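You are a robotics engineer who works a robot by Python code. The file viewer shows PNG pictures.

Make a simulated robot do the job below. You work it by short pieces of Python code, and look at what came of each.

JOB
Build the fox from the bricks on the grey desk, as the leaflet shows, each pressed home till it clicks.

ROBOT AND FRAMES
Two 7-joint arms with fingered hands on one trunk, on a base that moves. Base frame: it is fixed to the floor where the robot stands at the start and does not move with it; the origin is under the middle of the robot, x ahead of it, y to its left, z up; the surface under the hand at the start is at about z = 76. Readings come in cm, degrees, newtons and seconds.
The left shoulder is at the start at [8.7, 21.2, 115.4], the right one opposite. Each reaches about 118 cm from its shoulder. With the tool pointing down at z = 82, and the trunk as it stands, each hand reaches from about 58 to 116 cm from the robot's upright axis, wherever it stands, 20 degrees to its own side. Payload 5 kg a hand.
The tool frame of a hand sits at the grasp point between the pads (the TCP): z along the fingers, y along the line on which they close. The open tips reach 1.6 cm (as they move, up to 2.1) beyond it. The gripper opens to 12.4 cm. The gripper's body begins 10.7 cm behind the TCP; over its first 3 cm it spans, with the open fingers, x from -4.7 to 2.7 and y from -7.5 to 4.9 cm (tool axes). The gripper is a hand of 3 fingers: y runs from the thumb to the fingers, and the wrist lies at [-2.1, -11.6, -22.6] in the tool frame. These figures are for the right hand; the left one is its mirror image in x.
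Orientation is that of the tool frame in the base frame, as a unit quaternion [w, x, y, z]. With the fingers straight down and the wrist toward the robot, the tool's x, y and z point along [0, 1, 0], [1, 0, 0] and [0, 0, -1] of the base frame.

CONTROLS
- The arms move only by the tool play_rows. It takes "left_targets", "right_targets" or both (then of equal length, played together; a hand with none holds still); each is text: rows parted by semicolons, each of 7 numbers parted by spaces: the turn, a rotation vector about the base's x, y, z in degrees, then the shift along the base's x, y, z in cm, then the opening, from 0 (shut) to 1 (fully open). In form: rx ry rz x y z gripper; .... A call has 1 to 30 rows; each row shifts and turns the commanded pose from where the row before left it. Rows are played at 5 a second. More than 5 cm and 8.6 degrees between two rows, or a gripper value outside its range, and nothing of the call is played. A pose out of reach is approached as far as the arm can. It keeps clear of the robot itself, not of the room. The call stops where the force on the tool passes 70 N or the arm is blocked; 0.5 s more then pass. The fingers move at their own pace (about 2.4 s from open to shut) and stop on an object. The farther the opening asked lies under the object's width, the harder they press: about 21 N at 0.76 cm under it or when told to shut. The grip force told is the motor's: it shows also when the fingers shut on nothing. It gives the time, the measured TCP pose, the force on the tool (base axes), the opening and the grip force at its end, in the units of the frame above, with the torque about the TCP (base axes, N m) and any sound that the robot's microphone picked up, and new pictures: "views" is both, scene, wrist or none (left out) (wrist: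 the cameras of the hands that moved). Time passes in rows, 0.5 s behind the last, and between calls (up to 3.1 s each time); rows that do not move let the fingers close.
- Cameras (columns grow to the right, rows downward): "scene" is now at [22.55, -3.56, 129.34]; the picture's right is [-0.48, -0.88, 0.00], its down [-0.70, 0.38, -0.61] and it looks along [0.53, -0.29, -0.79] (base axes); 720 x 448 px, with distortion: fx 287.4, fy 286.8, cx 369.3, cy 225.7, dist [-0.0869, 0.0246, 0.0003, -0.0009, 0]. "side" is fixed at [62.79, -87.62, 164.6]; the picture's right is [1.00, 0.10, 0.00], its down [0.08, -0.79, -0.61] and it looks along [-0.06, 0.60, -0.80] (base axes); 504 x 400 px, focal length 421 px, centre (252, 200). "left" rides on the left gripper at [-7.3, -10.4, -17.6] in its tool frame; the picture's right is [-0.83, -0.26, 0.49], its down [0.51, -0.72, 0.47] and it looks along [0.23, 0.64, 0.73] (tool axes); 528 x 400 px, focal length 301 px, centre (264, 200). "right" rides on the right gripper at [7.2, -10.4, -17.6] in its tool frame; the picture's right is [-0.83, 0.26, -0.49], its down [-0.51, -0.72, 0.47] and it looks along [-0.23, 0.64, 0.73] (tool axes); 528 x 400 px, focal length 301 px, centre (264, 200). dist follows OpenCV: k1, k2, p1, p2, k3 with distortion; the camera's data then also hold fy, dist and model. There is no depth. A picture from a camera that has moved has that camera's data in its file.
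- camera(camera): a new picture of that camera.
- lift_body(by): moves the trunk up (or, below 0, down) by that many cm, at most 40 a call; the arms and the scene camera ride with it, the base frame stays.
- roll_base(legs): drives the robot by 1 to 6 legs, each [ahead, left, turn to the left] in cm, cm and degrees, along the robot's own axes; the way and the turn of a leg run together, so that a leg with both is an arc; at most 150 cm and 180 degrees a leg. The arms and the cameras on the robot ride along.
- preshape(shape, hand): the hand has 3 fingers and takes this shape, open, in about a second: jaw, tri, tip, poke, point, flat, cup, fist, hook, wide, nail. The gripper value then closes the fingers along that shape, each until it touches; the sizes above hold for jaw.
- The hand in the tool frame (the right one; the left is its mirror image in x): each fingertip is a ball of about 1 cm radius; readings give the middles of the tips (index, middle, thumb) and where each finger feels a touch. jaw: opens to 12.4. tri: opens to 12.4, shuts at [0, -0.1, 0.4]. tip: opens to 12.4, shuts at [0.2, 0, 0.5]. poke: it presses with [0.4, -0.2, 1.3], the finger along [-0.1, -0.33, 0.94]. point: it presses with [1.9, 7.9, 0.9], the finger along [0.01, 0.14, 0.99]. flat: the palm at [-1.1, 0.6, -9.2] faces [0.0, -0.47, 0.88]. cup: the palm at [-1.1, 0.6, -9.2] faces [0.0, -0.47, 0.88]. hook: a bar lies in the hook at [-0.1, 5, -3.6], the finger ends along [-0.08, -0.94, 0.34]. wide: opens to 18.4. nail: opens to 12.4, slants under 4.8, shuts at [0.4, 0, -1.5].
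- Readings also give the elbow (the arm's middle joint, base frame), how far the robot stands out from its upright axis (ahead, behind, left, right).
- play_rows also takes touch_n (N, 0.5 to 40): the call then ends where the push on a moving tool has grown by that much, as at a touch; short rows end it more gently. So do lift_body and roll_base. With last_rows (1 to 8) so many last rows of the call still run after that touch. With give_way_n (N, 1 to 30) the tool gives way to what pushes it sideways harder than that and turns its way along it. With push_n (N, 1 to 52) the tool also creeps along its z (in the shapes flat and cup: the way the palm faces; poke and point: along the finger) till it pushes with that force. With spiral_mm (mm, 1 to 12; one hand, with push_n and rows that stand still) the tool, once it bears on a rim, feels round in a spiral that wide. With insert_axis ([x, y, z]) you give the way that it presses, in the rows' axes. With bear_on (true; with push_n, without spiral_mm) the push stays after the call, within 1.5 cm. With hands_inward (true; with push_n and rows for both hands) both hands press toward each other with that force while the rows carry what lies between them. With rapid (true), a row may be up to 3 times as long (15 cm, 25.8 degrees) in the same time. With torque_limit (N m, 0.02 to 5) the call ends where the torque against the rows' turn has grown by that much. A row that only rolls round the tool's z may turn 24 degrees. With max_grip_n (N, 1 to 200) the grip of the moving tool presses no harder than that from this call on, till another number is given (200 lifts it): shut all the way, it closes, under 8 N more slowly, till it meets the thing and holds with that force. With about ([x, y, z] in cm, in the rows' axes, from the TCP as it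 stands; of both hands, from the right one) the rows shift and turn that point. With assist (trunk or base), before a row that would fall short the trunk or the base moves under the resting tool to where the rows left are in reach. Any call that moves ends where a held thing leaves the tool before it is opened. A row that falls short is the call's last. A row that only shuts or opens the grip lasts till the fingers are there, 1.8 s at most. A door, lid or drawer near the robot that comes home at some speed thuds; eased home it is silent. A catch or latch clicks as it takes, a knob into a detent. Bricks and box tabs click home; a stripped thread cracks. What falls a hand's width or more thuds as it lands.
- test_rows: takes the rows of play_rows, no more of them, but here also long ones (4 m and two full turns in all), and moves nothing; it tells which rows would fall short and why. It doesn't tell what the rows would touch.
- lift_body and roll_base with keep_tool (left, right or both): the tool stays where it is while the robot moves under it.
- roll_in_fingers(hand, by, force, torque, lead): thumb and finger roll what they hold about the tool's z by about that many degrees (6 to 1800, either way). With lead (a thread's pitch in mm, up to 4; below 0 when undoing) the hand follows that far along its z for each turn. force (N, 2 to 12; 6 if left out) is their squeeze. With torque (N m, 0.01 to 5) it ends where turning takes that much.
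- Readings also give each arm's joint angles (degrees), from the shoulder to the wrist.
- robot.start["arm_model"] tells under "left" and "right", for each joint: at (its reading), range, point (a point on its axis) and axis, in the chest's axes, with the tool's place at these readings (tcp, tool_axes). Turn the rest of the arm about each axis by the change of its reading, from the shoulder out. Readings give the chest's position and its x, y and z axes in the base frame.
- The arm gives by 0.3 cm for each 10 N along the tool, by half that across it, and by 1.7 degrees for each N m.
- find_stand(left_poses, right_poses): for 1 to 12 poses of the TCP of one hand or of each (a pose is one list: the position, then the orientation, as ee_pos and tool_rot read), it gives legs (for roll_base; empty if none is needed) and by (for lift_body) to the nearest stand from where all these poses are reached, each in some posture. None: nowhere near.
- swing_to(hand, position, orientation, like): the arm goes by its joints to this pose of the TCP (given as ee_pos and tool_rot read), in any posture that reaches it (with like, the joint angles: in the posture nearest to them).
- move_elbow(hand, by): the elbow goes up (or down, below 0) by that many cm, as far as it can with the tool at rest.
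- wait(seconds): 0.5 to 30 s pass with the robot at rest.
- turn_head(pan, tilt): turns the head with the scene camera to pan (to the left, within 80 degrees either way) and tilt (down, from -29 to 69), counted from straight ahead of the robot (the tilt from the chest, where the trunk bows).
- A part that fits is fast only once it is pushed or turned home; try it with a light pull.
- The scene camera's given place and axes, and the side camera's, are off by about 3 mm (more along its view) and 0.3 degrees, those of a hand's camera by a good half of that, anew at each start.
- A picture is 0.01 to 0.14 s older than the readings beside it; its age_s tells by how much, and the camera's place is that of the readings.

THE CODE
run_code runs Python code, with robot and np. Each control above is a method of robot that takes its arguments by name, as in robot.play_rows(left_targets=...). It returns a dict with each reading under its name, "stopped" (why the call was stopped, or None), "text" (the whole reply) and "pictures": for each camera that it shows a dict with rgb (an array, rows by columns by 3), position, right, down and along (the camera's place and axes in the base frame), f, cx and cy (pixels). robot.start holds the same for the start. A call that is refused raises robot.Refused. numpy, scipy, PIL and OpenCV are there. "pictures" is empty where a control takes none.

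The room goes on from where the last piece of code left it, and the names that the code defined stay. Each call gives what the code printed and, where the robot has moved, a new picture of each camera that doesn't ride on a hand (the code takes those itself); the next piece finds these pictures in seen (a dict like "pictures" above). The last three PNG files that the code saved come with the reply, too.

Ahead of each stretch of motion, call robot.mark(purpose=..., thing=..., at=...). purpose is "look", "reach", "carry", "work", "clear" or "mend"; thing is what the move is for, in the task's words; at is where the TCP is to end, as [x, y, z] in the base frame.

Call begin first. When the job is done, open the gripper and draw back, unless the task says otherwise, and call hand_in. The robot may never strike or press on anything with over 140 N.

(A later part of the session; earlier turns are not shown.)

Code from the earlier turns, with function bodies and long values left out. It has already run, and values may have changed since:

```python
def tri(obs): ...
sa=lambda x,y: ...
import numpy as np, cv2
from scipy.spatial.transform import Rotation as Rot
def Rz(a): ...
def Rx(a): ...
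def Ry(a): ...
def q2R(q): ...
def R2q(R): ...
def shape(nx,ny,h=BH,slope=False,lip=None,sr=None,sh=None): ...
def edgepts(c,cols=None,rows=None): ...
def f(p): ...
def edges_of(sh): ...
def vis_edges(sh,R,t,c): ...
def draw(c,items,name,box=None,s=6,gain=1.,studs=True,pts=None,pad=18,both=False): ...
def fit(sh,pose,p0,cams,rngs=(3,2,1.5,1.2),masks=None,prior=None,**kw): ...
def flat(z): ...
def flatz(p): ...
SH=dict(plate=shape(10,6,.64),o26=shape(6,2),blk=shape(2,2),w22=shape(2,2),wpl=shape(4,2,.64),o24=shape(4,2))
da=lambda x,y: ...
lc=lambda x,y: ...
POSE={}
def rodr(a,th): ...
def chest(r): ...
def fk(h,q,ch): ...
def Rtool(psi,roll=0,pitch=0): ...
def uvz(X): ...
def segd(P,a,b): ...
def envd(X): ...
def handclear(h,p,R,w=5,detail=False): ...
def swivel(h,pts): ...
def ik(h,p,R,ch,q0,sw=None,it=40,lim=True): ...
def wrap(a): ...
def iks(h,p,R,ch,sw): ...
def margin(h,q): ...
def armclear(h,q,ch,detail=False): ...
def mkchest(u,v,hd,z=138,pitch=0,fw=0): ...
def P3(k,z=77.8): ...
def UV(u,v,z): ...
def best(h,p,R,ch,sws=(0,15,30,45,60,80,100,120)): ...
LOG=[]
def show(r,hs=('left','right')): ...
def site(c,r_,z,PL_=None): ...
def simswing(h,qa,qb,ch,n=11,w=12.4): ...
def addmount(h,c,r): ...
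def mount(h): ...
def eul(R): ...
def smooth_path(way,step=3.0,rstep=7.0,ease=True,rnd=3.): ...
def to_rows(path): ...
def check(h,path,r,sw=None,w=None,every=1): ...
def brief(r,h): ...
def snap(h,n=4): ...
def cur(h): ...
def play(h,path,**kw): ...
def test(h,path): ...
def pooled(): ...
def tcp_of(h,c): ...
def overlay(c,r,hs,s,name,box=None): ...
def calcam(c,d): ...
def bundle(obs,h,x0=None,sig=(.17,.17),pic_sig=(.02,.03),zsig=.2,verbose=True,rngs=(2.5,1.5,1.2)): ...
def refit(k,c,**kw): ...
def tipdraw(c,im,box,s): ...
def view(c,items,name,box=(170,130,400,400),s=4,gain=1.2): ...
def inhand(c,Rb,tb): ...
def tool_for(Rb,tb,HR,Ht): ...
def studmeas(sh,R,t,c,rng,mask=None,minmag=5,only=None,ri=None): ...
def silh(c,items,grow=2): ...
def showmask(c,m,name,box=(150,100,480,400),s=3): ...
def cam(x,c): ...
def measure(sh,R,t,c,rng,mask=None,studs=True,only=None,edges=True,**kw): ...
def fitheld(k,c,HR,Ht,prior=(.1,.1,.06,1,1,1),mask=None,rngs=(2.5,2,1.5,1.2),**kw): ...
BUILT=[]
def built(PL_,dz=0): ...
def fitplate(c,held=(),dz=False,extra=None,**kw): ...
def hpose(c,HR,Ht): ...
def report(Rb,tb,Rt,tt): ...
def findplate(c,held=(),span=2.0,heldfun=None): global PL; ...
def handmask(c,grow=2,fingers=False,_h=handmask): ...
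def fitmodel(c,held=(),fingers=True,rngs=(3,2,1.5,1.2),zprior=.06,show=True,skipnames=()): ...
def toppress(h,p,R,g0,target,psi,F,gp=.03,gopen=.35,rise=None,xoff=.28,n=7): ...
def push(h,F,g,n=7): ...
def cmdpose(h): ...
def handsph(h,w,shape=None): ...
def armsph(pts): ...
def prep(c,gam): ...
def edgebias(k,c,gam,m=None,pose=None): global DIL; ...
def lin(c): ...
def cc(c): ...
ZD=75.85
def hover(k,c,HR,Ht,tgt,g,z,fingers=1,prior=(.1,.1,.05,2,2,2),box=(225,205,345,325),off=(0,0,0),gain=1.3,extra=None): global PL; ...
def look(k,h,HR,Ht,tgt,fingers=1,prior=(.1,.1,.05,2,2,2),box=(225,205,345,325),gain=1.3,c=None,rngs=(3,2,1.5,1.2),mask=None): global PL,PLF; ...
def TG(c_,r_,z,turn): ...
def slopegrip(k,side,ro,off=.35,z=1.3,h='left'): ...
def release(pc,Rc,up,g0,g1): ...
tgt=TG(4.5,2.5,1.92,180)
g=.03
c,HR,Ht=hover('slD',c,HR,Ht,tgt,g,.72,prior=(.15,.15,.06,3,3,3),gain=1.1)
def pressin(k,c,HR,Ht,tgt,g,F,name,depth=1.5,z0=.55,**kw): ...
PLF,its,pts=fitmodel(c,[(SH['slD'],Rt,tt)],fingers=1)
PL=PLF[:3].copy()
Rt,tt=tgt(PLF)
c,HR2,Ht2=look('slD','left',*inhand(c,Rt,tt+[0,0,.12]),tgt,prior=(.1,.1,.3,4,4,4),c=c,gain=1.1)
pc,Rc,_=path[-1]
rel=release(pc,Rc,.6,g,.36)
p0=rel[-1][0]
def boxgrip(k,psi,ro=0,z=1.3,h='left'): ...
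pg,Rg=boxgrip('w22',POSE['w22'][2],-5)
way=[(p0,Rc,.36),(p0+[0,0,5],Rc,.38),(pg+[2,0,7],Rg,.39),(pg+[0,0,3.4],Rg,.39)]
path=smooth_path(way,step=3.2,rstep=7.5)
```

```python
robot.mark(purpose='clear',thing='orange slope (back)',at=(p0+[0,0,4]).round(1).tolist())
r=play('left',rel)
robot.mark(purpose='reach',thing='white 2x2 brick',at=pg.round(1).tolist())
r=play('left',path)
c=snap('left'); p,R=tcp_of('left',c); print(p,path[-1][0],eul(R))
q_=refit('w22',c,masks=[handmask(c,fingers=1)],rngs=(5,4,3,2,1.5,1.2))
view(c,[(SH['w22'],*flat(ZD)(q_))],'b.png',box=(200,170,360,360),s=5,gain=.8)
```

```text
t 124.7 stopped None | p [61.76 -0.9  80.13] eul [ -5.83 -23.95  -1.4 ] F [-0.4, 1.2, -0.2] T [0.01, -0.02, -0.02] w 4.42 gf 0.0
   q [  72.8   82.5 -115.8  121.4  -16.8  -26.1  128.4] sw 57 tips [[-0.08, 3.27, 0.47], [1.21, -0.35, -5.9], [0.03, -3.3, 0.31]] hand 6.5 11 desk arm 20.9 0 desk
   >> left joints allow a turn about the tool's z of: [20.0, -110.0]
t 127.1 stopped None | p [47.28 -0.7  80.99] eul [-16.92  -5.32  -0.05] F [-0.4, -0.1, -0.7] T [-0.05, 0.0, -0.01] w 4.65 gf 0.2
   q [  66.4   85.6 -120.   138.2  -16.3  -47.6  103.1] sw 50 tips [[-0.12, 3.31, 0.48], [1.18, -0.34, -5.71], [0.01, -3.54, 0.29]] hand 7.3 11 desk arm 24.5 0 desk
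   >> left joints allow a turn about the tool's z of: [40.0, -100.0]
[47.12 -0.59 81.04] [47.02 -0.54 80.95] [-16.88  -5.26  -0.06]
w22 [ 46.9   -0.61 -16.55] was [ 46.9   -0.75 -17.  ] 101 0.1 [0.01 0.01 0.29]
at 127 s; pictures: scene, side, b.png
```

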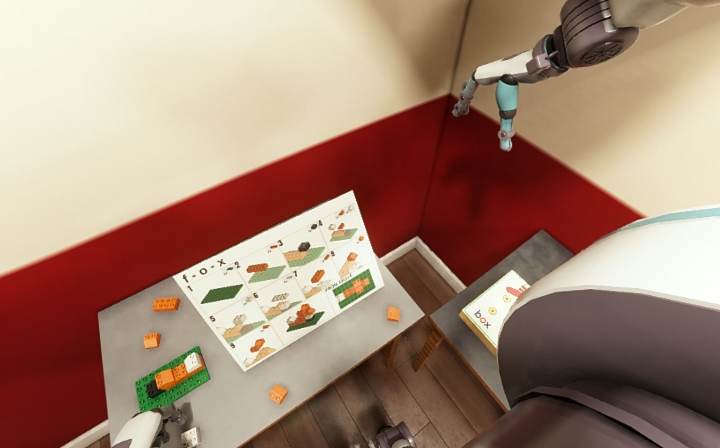

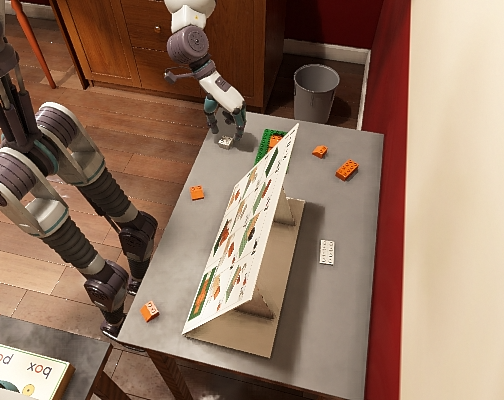

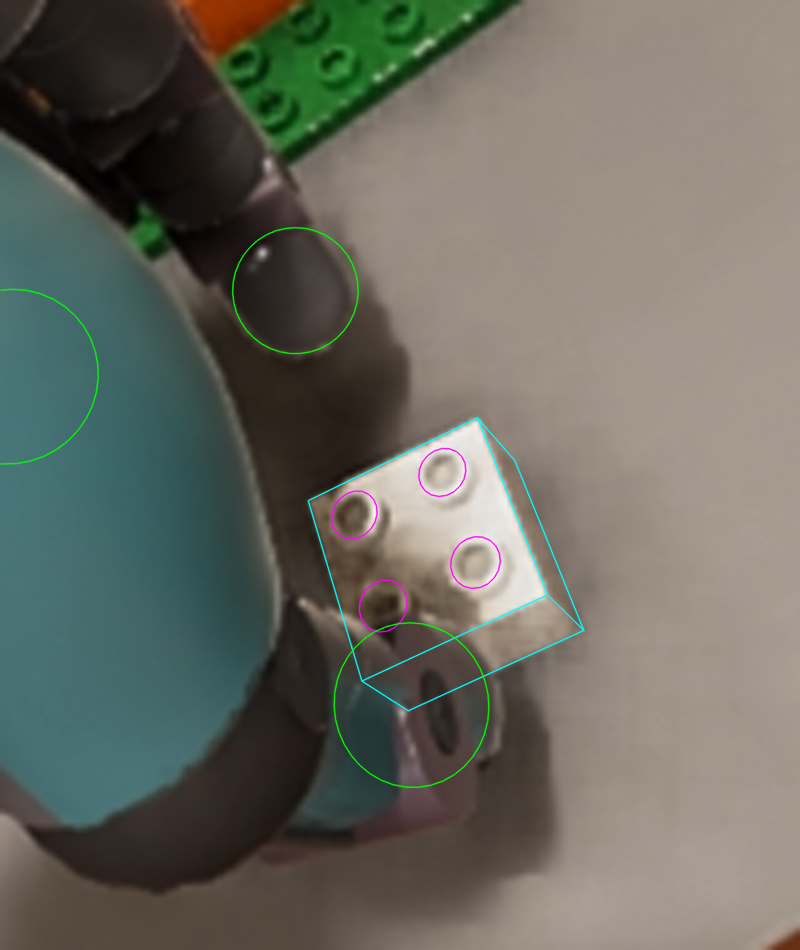

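```python
def pick(k,h,p,R,pg,Rg,g0,g):
    path=[(p,R,g0),(pg+[0,0,2.6],Rg,g0),(pg+[0,0,1.3],Rg,g0-.01),(pg+[0,0,.35],Rg,g0-.02),(pg,Rg,g0-.025),(pg,Rg,g)]
    r=play(h,path)
    c=snap(h); p,R=tcp_of(h,c); print(p,pg,eul(R))
    q_=refit(k,c,masks=[handmask(c)],rngs=(4,3,2,1.5,1.2)); HR,Ht=inhand(c,*flat(ZD)(q_)); print(Ht)
    fitheld(k,c,HR,Ht,prior=(.2,.2,.2,2,2,2))
    view(c,[(SH[k],*flat(ZD)(q_))],'b.png',box=(210,190,330,330) if h=='left' else (198,190,318,330),s=6,gain=1.1)
    return r,c,p,R,HR,Ht
POSE['w22']=q_; pg,Rg=boxgrip('w22',q_[2],-5,z=1.4); g=.12
r,c,p,R,HR,Ht=pick('w22','left',p,R,pg,Rg,.39,g); cpick=c; HRb,Htb=HR.copy(),Ht.copy()
if r['left_grasp_force']>8 and r['left_width']>2:
    tgt=TG(6.5,2.5,1.92,-90); Rt,tt=tgt(np.r_[PL,ZD]); pF,RF=tool_for(Rt,tt,HR,Ht); print(uvz(pF),eul(RF)); e1=Rz(PL[2])[:,0]
    robot.mark(purpose='carry',thing='white 2x2 brick',at=pF.round(1).tolist())
    way=[(p,R,g),(p+[0.5,0,4.5],R,g),(pF+[-3,0,4.2]+e1*.4,RF,g),(pF+[0,0,2.7]+e1*.4,RF,g)]
    path=smooth_path(way,step=2.8,rstep=7.5); r=play('left',path)
    c,HR,Ht=look('w22','left',HR,Ht,tgt,prior=(.2,.2,.08,4,4,4),rngs=(4,3,2,1.5,1.2),gain=1.)
```

```text
t 129.6 stopped None | p [47.03 -0.31 77.65] eul [-16.61  -4.61   0.15] F [-0.6, 0.3, 0.4] T [0.0, 0.05, 0.06] w 2.74 gf 20.6
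   q [  65.8   81.6 -123.   134.3  -19.9  -49.   107.6] sw 47 tips [[-0.29, 1.98, 0.52], [1.19, -0.52, -6.41], [0.02, -2.61, 0.26]] hand 3.9 11 desk arm 21.5 0 desk
   >> left_touch: [[-0.27, 1.42, 0.48], -, [-0.01, -1.79, 0.27]]
   >> left joints allow a turn about the tool's z of: [40.0, -110.0]
[47.   -0.43 77.67] [47.02 -0.4  77.65] [-16.63  -4.6    0.05]
w22 [ 46.81  -0.71 -19.89] was [ 46.9   -0.61 -16.55] 108 0.13 [0.01 0.01 0.32]
[-0.17 -0.1   1.84]
held w22 moved by [-0.03, -0.017, 0.059, -0.136, -0.229, -0.083] 106 0.12 sd [0.03 0.02 0.06 0.49 0.42 0.34]
[61.22 10.4  80.23] [-3.82 -4.6   0.05]
t 132.4 stopped None | p [62.18  2.02 82.83] eul [-3.89 -4.78 -0.08] F [-0.8, -0.2, -0.6] T [0.01, -0.04, -0.02] w 2.7 gf 21.0
   q [  79.3   82.7 -116.2  128.6    6.5  -47.5   99.7] sw 64 tips [[-0.26, 2.16, 0.45], [1.22, -0.28, -7.05], [-0.14, -2.58, 0.33]] hand 9.1 11 desk arm 26.0 0 desk
   >> left_touch: [[-0.29, 1.44, 0.53], -, [-0.08, -1.71, 0.26]]
   >> left joints allow a turn about the tool's z of: [30.0, -100.0]
held w22 moved by [-0.023, -0.11, 0.076, -1.374, 0.084, 1.691] 109 0.07 sd [0.03 0.01 0.05 0.26 0.4  0.24]
model [61.62 -1.83 82.9  75.87] [(0, 543), (1, 83), (2, 10), (3, 106), (4, 92)] med 0.12 sd [0.   0.   0.02 0.01]
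brick off target (along fox, across, up): [0.169, -0.104, 2.625] turn [-0.13, 1.68, 1.6]
at 132 s; pictures: scene, side, b.png, a.png
```

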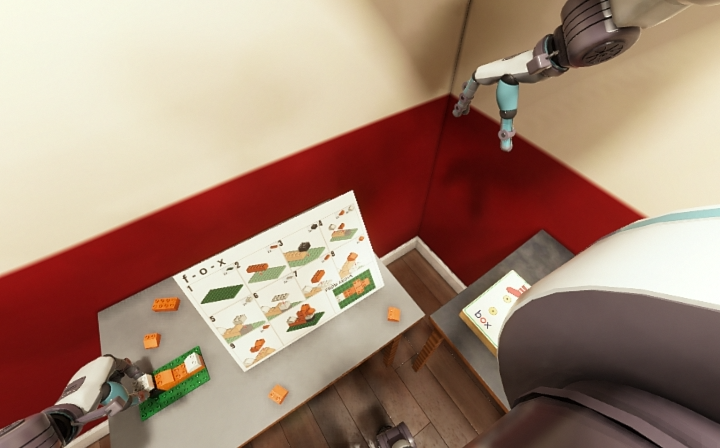

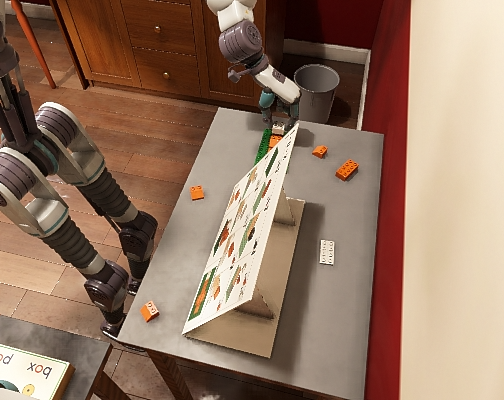

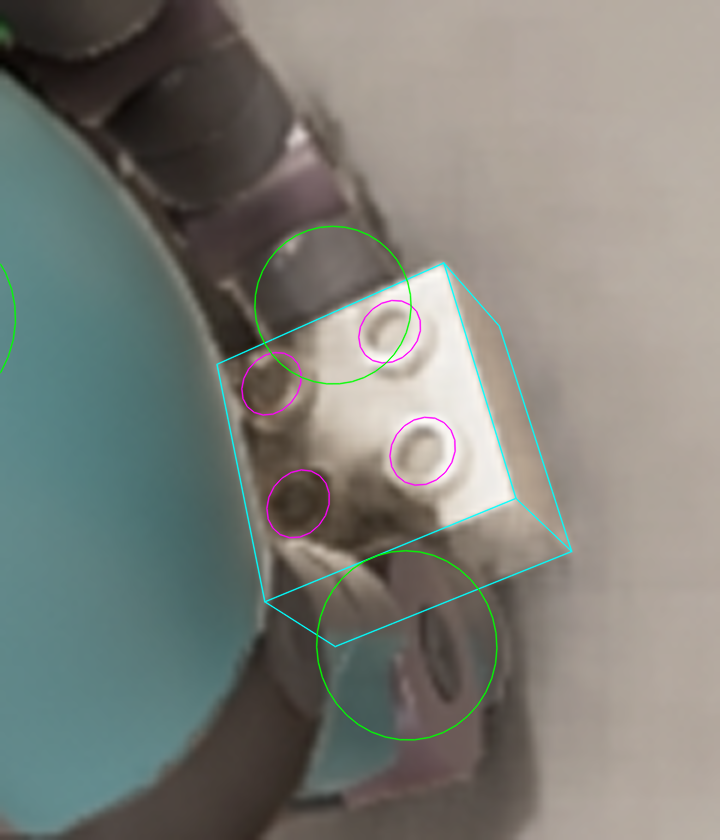

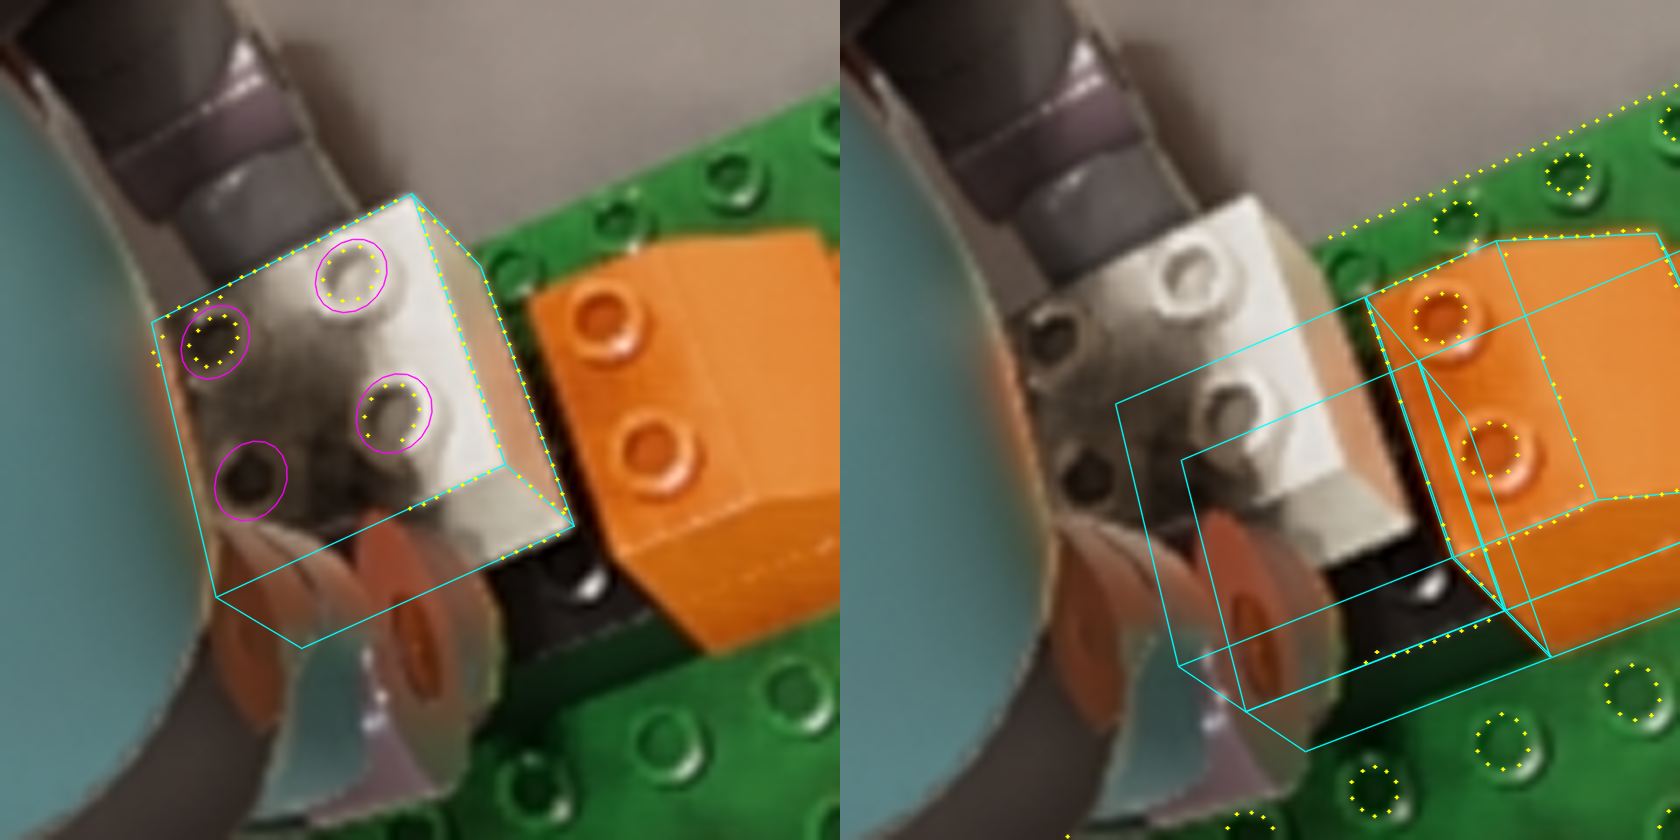

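```python
c,HR,Ht=hover('w22',c,HR,Ht,tgt,g,.72,prior=(.1,.1,.06,2,2,2),gain=1.,off=e1*.16)
```

```text
t 133.4 stopped None | p [62.08  2.04 81.01] eul [-5.2  -3.25  0.18] F [1.2, -0.6, -0.7] T [0.01, -0.02, -0.02] w 2.7 gf 21.2
   q [  77.8   80.9 -116.4  127.1    4.9  -47.9   99.6] sw 63 tips [[-0.26, 2.16, 0.45], [1.22, -0.28, -7.05], [-0.14, -2.58, 0.33]] hand 7.3 11 desk arm 24.4 0 desk
   >> left_touch: [[-0.3, 1.44, 0.46], -, [-0.11, -1.66, 0.25]]
   >> left joints allow a turn about the tool's z of: [40.0, -100.0]
held w22 moved by [-0.012, 0.006, 0.027, 0.765, -0.117, 0.271] 105 0.1 sd [0.03 0.01 0.04 0.28 0.4  0.26]
model [61.4  -1.88 82.88 75.79] [(0, 521), (1, 86), (2, 5), (3, 113), (4, 87)] med 0.12 sd [0.   0.   0.02 0.01]
brick off target (along fox, across, up): [0.189, 0.028, 0.854] turn [0.18, -0.72, 0.45]
at 133 s; pictures: scene, side, a.png
```

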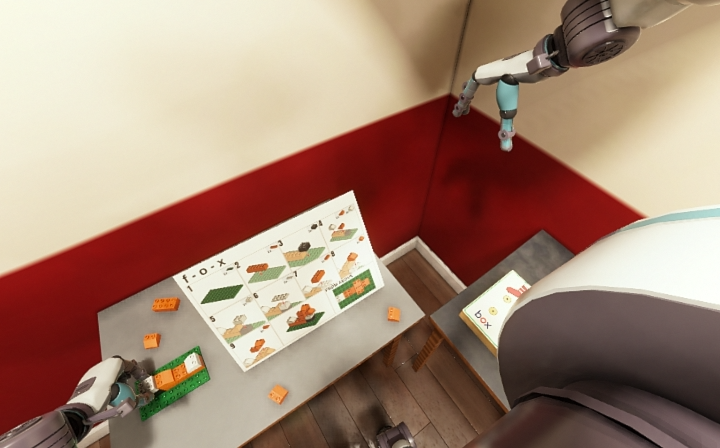

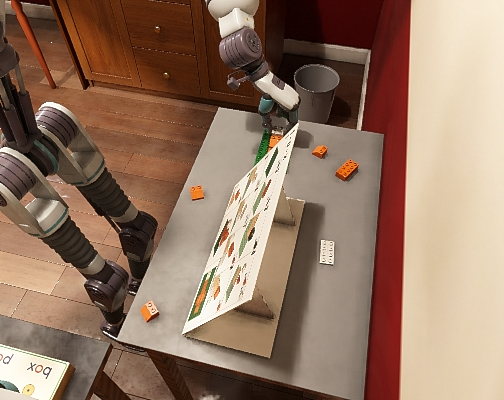

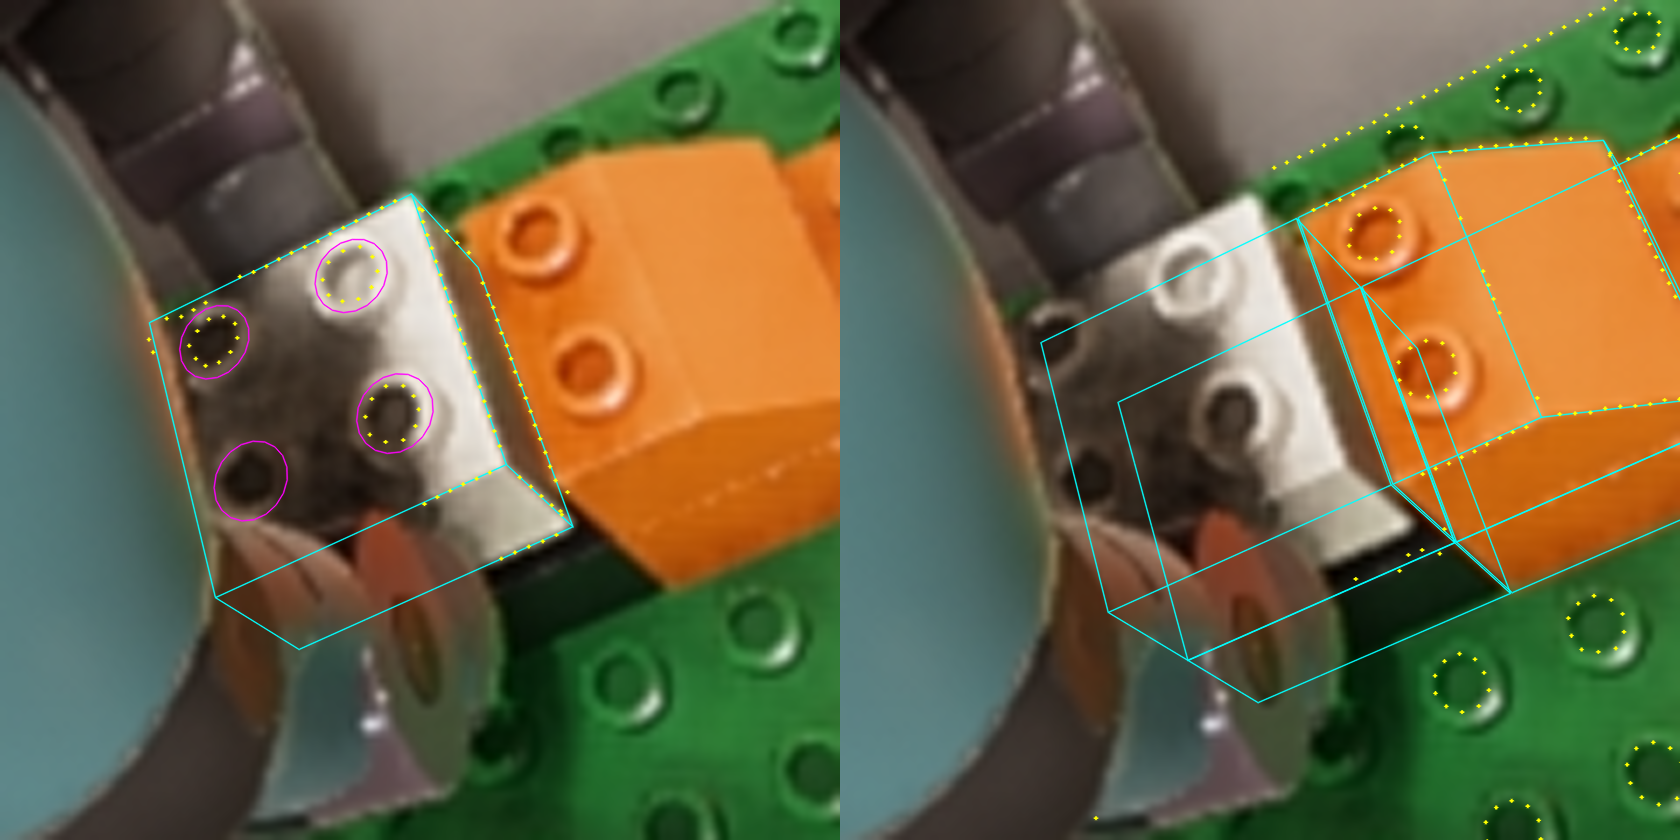

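```python
def after(k,h,tgt,fingers=1,**kw):
    global PL,PLF
    c=snap(h); Rt,tt=tgt(PLF)
    PLF,its,pts=fitmodel(c,[(SH[k],Rt,tt)],fingers=fingers,show=False); PL=PLF[:3].copy(); Rt,tt=tgt(PLF)
    return look(k,h,*inhand(c,Rt,tt+[0,0,.12]),tgt,fingers=fingers,prior=(.1,.1,.3,4,4,4),c=c,**kw)[0]
r,path=pressin('w22',c,HR,Ht,tgt,g,22,'white 2x2 brick',depth=.95,z0=.7,max_grip_n=200)
c=after('w22','left',tgt,gain=1.); print(tcp_of('left',c)[0]-path[-1][0])
```

```text
shift [ 0.01 -0.18 -0.86]
t 135.7 stopped None | p [62.1   1.81 79.89] eul [-6.   -3.24 -0.01] F [-0.3, 2.5, 20.3] T [-0.03, 0.09, 0.02] w 2.83 gf 21.3
   q [  76.5   79.9 -116.1  125.8    3.4  -47.2  100.6] sw 62 tips [[-0.31, 1.97, 0.52], [1.22, -0.28, -7.05], [-0.14, -2.58, 0.33]] hand 6.2 11 desk arm 23.4 0 desk
   >> left_touch: [[-0.31, 1.42, 0.49], -, [-0.22, -1.83, 0.3]]
   >> left joints allow a turn about the tool's z of: [50.0, -100.0]
   >> heard: click
held w22 moved by [-0.021, -0.019, -0.107, -1.349, 0.157, -0.3] 99 0.1 sd [0.03 0.02 0.06 0.43 0.41 0.28]
model [61.47 -1.78 83.16 75.82] [(0, 532), (1, 87), (3, 116), (4, 66)] med 0.12 sd [0.   0.   0.02 0.01]
brick off target (along fox, across, up): [-0.047, 0.025, 0.014] turn [0.16, 1.35, -0.3]
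[0.06 0.1  0.78]
at 136 s; pictures: scene, side, a.png
```

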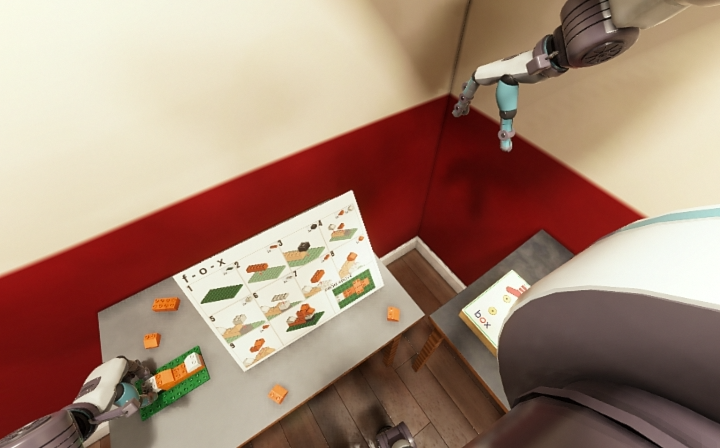

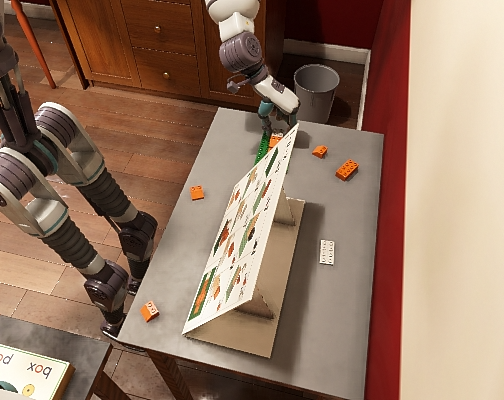

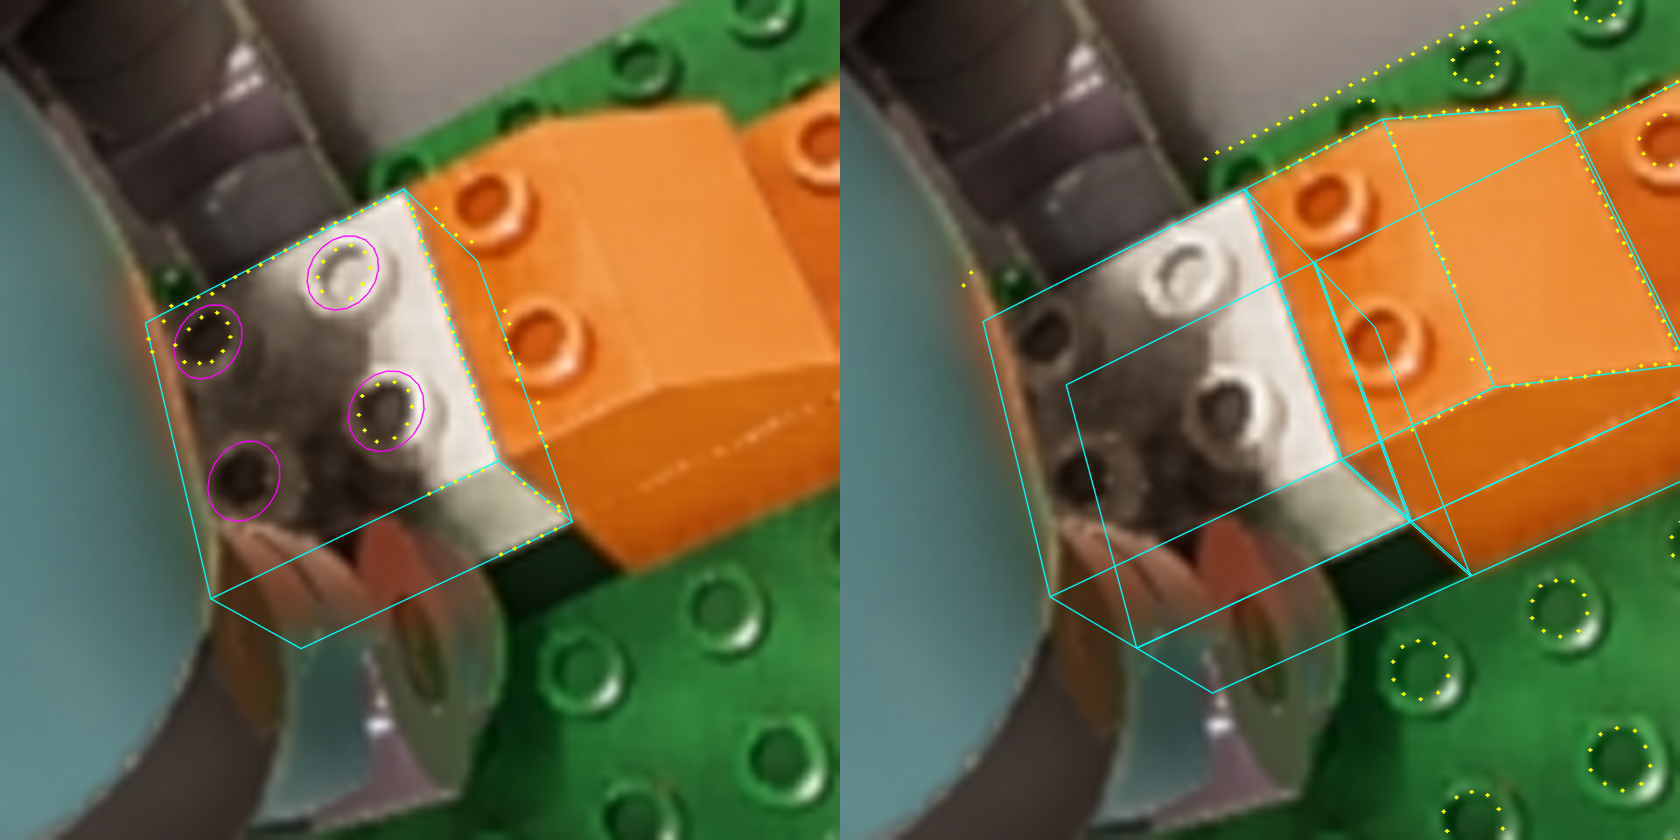

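```python
BUILT.append(('w22',6.5,2.5,1.92,-90))
pc,Rc,_=path[-1]; rel=release(pc,Rc,.85,g,.36); p0=rel[-1][0]
POSE['wpl']=np.array([76.06,-34.7,87.05]); gd=.1
psi=POSE['wpl'][2]-180; Rg=Rtool(psi,-3); pg=np.array([*POSE['wpl'][:2],ZD+1.0+1.35-.42])-Rg@np.array([-.05,-.1,0])
way=[(p0,Rc,.36),(p0+[0,0,5],Rc,.36),(UV(70,8,86.5),Rtool(-55,-3),.2),(UV(79.3,-2,85),Rtool(-96,-3),gd),(UV(79.8,-17,83),Rtool(-95,-3),gd),(pg+[0,0,3],Rg,gd)]
path=smooth_path(way,step=4,rstep=8); check('left',path,LOG[-1],sw=78,every=2); test('left',rel[:-1]+path)
pe=UV(75.3,-3,pg[2]); Re=Rtool(psi-30,-3)
drag=smooth_path([(pg,Rg,gd),(UV(78.2,-12,pg[2]),Rtool(psi-12,-3),gd),(pe,Re,gd)],step=1.8); check('left',drag,LOG[-1],sw=78,every=2)
print(handclear('left',pe,Rtool(psi-30+90),4.5,True),handclear('left',pe+[0,0,5],Rtool(psi-30+90),12.4,True))
for k in ('o24','slC'):
    R_,t_=flat(ZD)(POSE[k]); print(k,uvz(np.array([[a*SH[k]['a'],b*SH[k]['b'],0] for a in (-1,1) for b in (-1,1)])@R_.T+t_)[:,:2].round(1).tolist())
```

```text
0 [61.1 10.3 80. ] [-6. -4.  0.] g0.36 True [  8  77 -40 126  11 -49  81] sw78 hand 6.3 11 desk arm 23.0 0 desk
2 [61.3 10.3 82.3] [-7. -4.  0.] g0.36 True [  6  78 -36 128  13 -49  80] sw78 hand 8.6 11 desk arm 25.2 0 desk
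4 [63.   9.9 85.3] [-16.  -4.   0.] g0.33 True [  7  81 -34 128  23 -43  67] sw78 hand 11.6 11 desk arm 27.2 0 leaflet
6 [65.9  9.1 85.8] [-32.  -3.  -0.] g0.27 True [ 25  81 -48 122  41 -34  41] sw78 hand 12.1 11 desk arm 26.8 0 leaflet
8 [68.8  8.2 86.3] [-48.  -3.  -0.] g0.22 True [ 49  80 -69 115  67 -29   6] sw78 hand 12.5 11 desk arm 26.2 0 leaflet
10 [72.1  5.7 86.1] [-64.  -3.  -0.] g0.18 True [ 69  74 -87 108  92 -32 -25] sw78 hand 12.3 6 leaflet arm 20.4 0 wall
12 [75.7  1.9 85.6] [-80.  -3.   0.] g0.14 True [ 79  66 -96  99 108 -38 -49] sw78 hand 10.6 16 wall arm 13.7 0 wall
14 [78.7 -2.8 84.9] [-93.  -3.  -0.] g0.11 True [  83   57 -100   91  117  -44  -63] sw78 hand 5.1 0 wall arm 7.9 0 wall
16 [ 79.6 -10.   83.9] [-95.  -3.   0.] g0.10 True [  85   50 -103   89  116  -42  -61] sw78 hand 3.6 0 wall arm 6.3 0 wall
18 [ 79.9 -17.9  82.5] [-94.  -3.   0.] g0.10 True [  85   42 -105   87  113  -37  -53] sw78 hand 3.0 8 leaflet arm 5.9 0 wall
20 [ 80.2 -23.1  81. ] [-93.  -3.   0.] g0.10 True [  85   37 -107   85  111  -34  -48] sw78 hand 2.4 9 leaflet arm 5.7 0 wall
21 [ 80.2 -23.8  80.8] [-93.  -3.   0.] g0.10 True [  85   36 -107   84  111  -34  -47] sw78 hand 2.5 9 leaflet arm 5.7 0 wall
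every row is in reach
left fingertips at the last pose, as now bent (base frame): [[75.8, -36.6, 80.3], [77.8, -34.4, 87.9], [76.2, -32.1, 80.5]]
0 [ 80.2 -23.8  77.8] [-93.  -3.   0.] g0.10 True [  83   35 -107   81  112  -33  -50] sw78 hand 3.5 0 wall arm 4.4 4 leaflet
2 [ 80.  -22.6  77.8] [-94.  -3.   0.] g0.10 True [  82   36 -106   82  113  -34  -53] sw78 hand 3.4 0 wall arm 5.0 4 leaflet
4 [ 79.5 -19.5  77.8] [-97.  -3.   0.] g0.10 True [  82   38 -105   82  115  -37  -59] sw78 hand 3.3 0 wall arm 5.7 0 wall
6 [ 78.9 -15.9  77.8] [-101.   -3.    0.] g0.10 True [  81   41 -104   82  117  -41  -66] sw78 hand 3.2 0 wall arm 5.7 0 wall
8 [ 78.2 -12.4  77.8] [-105.   -3.    0.] g0.10 True [  80   44 -103   82  119  -45  -73] sw78 hand 3.1 0 wall arm 5.7 0 wall
10 [77.2 -8.9 77.8] [-111.   -3.    0.] g0.10 True [  79   46 -101   82  120  -50  -81] sw78 hand 2.9 0 wall arm 5.6 0 wall
12 [76.1 -5.6 77.8] [-118.   -3.    0.] g0.10 True [  78   48 -100   81  121  -56  -88] sw78 hand 2.8 0 wall arm 5.6 0 wall
14 [75.4 -3.3 77.8] [-122.   -3.    0.] g0.10 True [ 78  49 -99  81 120 -59 -93] sw78 hand 2.8 0 wall arm 5.6 0 wall
15 [75.3 -3.  77.8] [-123.   -3.    0.] g0.10 True [ 78  49 -99  81 120 -60 -93] sw78 hand 2.8 0 wall arm 5.6 0 wall
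(np.float64(2.3), 8, 'leaflet') (np.float64(3.8), 8, 'leaflet')
o24 [[81.9, 0.0], [79.1, 1.6], [85.0, 5.6], [82.2, 7.2]]
slC [[75.7, 10.0], [74.5, 7.1], [72.8, 11.2], [71.6, 8.3]]
at 136 s; pictures: scene, side
```

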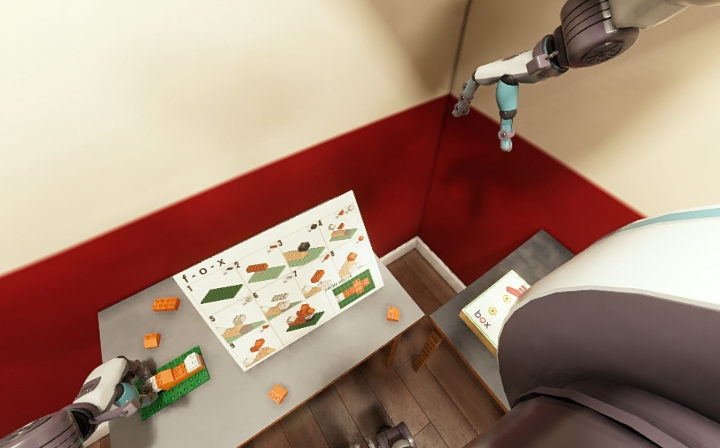

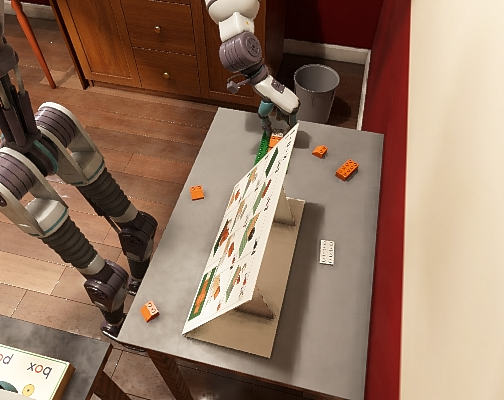

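```python
robot.mark(purpose='clear',thing='white 2x2 brick',at=(p0+[0,0,4]).round(1).tolist())
r=play('left',rel)
robot.mark(purpose='reach',thing='white 2x4 plate',at=pg.round(1).tolist())
r=play('left',path)
c=snap('left'); p,R=tcp_of('left',c); print(p,path[-1][0],eul(R))
q_=refit('wpl',c,masks=[handmask(c,fingers=1)])
view(c,[(SH['wpl'],*flat(ZD)(q_))],'b.png',box=(200,170,360,360),s=5,gain=.9)
```

```text
t 137.8 stopped None | p [61.97  1.85 80.07] eul [-5.84 -3.25 -0.  ] F [-0.6, -0.4, -0.8] T [0.06, -0.02, 0.0] w 4.58 gf 0.0
   q [  76.4   80.1 -115.9  126.2    3.7  -47.5  100.3] sw 62 tips [[-0.11, 3.28, 0.49], [1.33, -0.36, -5.74], [-0.07, -3.38, 0.32]] hand 6.3 11 desk arm 23.5 0 desk
   >> left joints allow a turn about the tool's z of: [40.0, -100.0]
t 142.5 stopped None | p [ 76.13 -34.6   80.92] eul [-92.87  -2.75   0.05] F [0.9, -0.4, -1.0] T [0.02, 0.01, 0.02] w 1.32 gf 0.0
   q [  89.3   34.7 -114.    84.4  117.2  -29.9  -50.1] sw 72 tips [[-0.24, 1.64, 0.48], [1.35, -0.54, -5.7], [-0.01, -1.73, 0.36]] hand 2.3 9 leaflet arm 5.7 0 wall
   >> left joints allow a turn about the tool's z of: [140.0, -10.0]
[ 76.05 -34.49  80.8 ] [ 76.1  -34.8   80.78] [-92.87  -2.67   0.06]
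wpl [ 75.93 -34.71  86.97] was [ 76.06 -34.7   87.05] 109 0.15 [0.01 0.01 0.16]
at 143 s; pictures: scene, side, b.png
```

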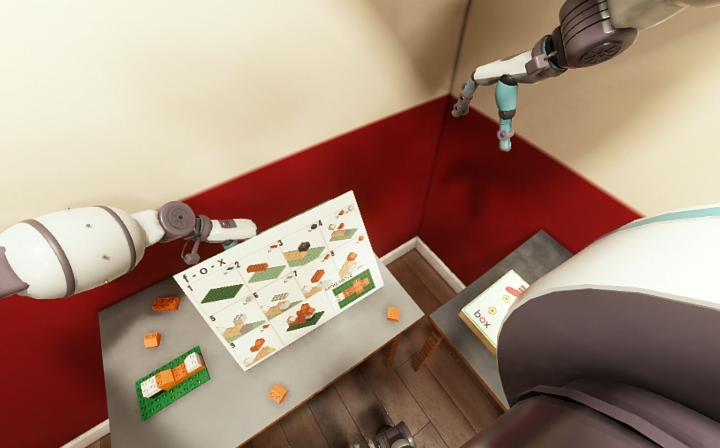

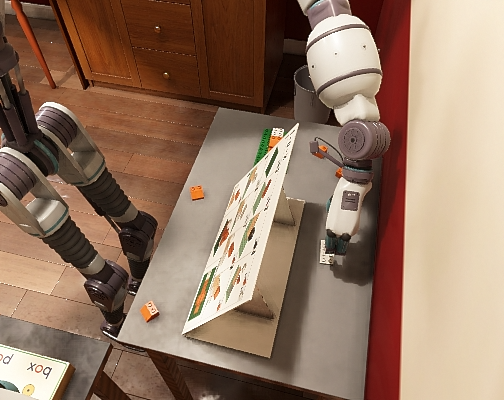

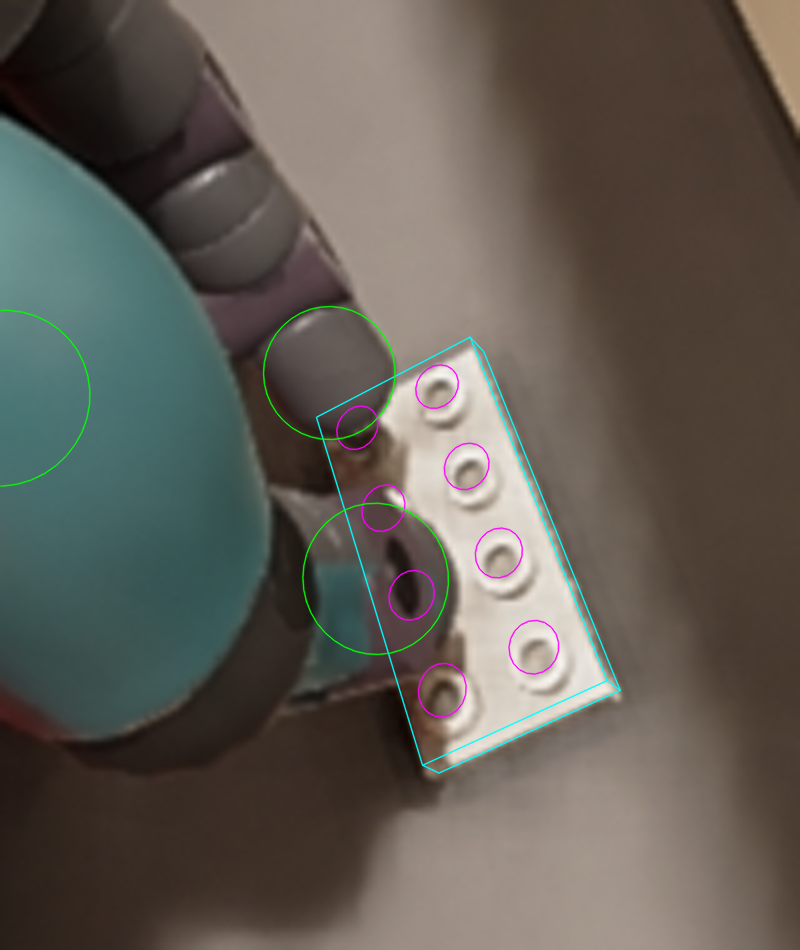

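```python
POSE['wpl']=np.array([75.95,-34.6,87.0]); psi=POSE['wpl'][2]-180; Rg=Rtool(psi,-3)
pg=np.array([*POSE['wpl'][:2],78.15])-Rg@np.array([-.12,-.1,1.2])*[1,1,0]
path=[(p,R,gd)]+[(pg+[0,0,z],Rg,gd) for z in (2.1,1.6,1.1,.7,.45,.25,.1,-.05,-.2,-.35,-.5)]
r=play('left',path,touch_n=3.5)
c=snap('left'); p,R=tcp_of('left',c); print(p,pg,eul(R))
q_=refit('wpl',c,masks=[handmask(c,fingers=1)])
view(c,[(SH['wpl'],*flat(ZD)(q_))],'b.png',box=(200,170,360,360),s=5,gain=.9)
```

```text
t 144.9 stopped stopped in row 9 (left hand): the force on the tool changed by as much as was asked; the commanded pose now lies on the row's line, as far along as the tool got | p [ 76.34 -34.73  78.37] eul [-93.21  -2.98  -0.08] F [-0.7, 1.3, 1.2] T [0.04, -0.01, -0.02] w 1.08 gf 0.0
   q [  86.1   33.7 -112.1   81.4  117.5  -30.5  -52.7] sw 73 tips [[-0.23, 1.5, 0.57], [1.35, -0.54, -5.7], [-0.02, -1.59, 0.29]] hand 3.2 0 wall arm 5.1 4 leaflet
   >> left_touch: [[0.03, 1.86, 1.38], -, [0.53, -2.05, 1.32]]
   >> left joints allow a turn about the tool's z of: [140.0, -10.0]
   >> stopped in row 9 (left hand): the force on the tool changed by as much as was asked; the commanded pose now lies on the row's line, as far along as the tool got
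[ 76.29 -34.8   78.33] [ 76.13 -34.71  78.15] [-93.17  -3.    -0.09]
wpl [ 76.06 -34.74  85.61] was [ 75.95 -34.6   87.  ] 119 0.12 [0.01 0.01 0.14]
at 145 s; pictures: scene, side, b.png
```

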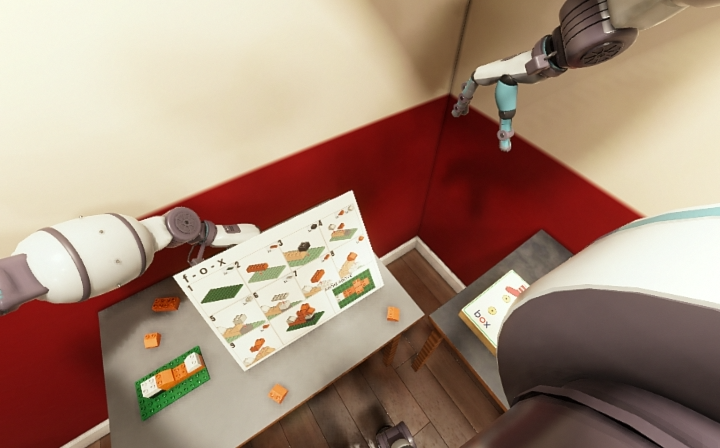

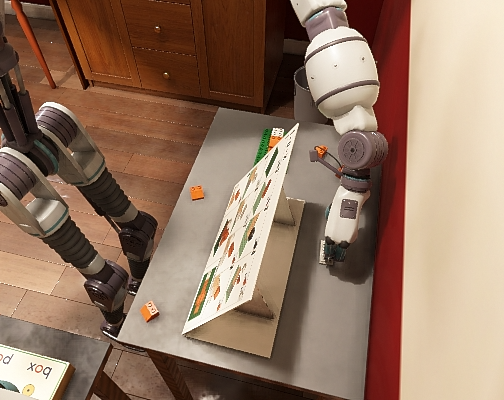

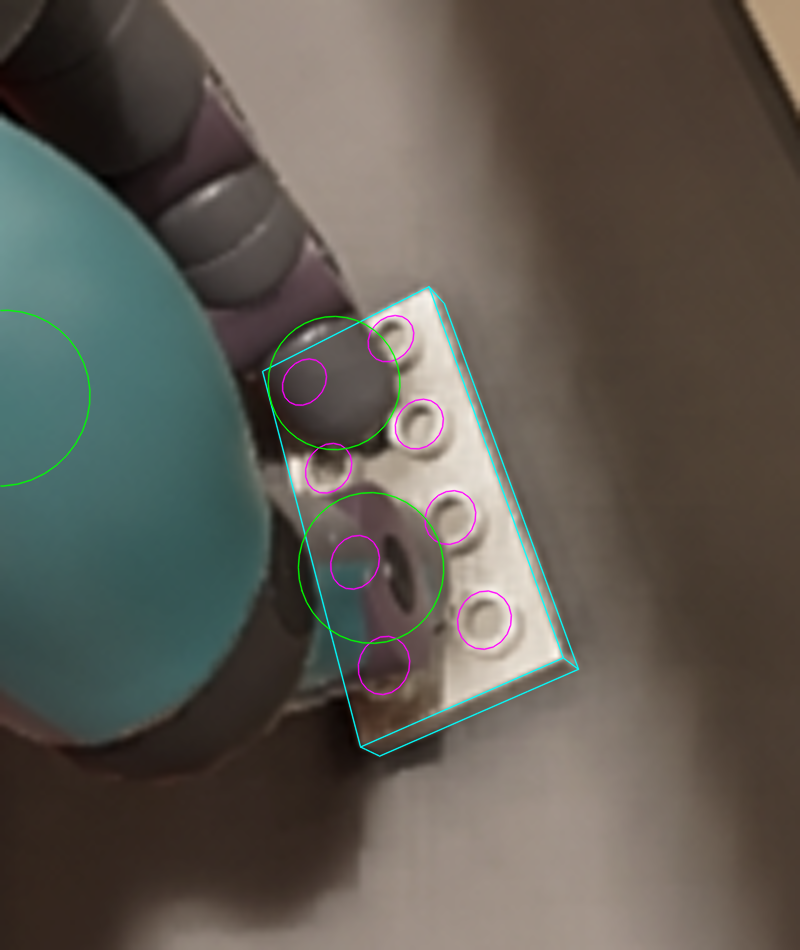

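```python
POSE['wpl']=q_; HR,Ht=inhand(c,*flat(ZD)(q_))
pe=UV(74.9,-2.8,p[2]); Re=Rtool(psi-34,-3)
drag=smooth_path([(p,R,gd),(UV(78.3,-12,p[2]),Rtool(psi-13,-3),gd),(pe,Re,gd)],step=1.6); check('left',drag,LOG[-1],every=4)
robot.mark(purpose='work',thing='white 2x4 plate',at=pe.round(1).tolist())
r=play('left',[drag[0]]+drag,push_n=4)
c=snap('left'); p,R=tcp_of('left',c); print(p,pe,eul(R))
Rb,tb=hpose(c,HR,Ht); POSE['wpl']=np.array([tb[0],tb[1],np.degrees(np.arctan2(Rb[1,0],Rb[0,0]))])
q_=refit('wpl',c,masks=[handmask(c,fingers=1)],rngs=(5,4,3,2,1.5,1.2))
view(c,[(SH['wpl'],*flat(ZD)(q_))],'b.png',box=(200,170,360,360),s=5,gain=.9)
```

```text
0 [ 80.4 -23.8  78.3] [-93.  -3.  -0.] g0.10 True [  86   34 -112   81  117  -30  -53] sw73 hand 3.3 0 wall arm 5.1 4 leaflet
4 [ 79.7 -20.   78.3] [-97.  -3.  -0.] g0.10 True [  86   37 -111   82  121  -34  -61] sw73 hand 3.1 0 wall arm 5.4 0 wall
8 [ 78.6 -13.8  78.3] [-104.   -3.   -0.] g0.10 True [  84   42 -109   82  124  -41  -73] sw73 hand 2.9 0 wall arm 5.3 0 wall
12 [76.8 -7.9 78.3] [-115.   -3.    0.] g0.10 True [  83   46 -108   82  126  -50  -87] sw73 hand 2.6 0 wall arm 5.2 0 wall
16 [75.  -3.  78.3] [-126.   -3.    0.] g0.10 True [  82   48 -106   81  125  -59  -97] sw73 hand 2.6 0 wall arm 5.3 0 wall
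17 [74.9 -2.8 78.3] [-127.   -3.    0.] g0.10 True [  82   48 -106   81  124  -59  -98] sw73 hand 2.6 0 wall arm 5.3 0 wall
t 149.1 stopped None | p [ 73.7  -13.37  78.25] eul [-127.24   -2.83    0.14] F [-0.7, -1.1, 4.4] T [-0.01, -0.05, 0.01] w 0.87 gf 0.1
   q [  78.3   49.  -100.    81.2  120.4  -61.7  -96.4] sw 78 tips [[-0.23, 1.5, 0.57], [1.35, -0.54, -5.7], [-0.01, -1.46, 0.4]] hand 2.7 0 wall arm 5.3 0 wall
   >> left_touch: [[-0.55, 2.13, 1.35], -, [0.64, -1.93, 1.32]]
   >> left joints allow a turn about the tool's z of: [110.0, -50.0]
[ 73.66 -13.29  78.4 ] [ 73.77 -13.26  78.33] [-127.14   -2.87    0.12]
wpl [ 73.37 -13.42  51.66] was [ 73.51 -13.1   51.64] 86 0.11 [0.01 0.01 0.16]
at 149 s; pictures: scene, side, b.png
```

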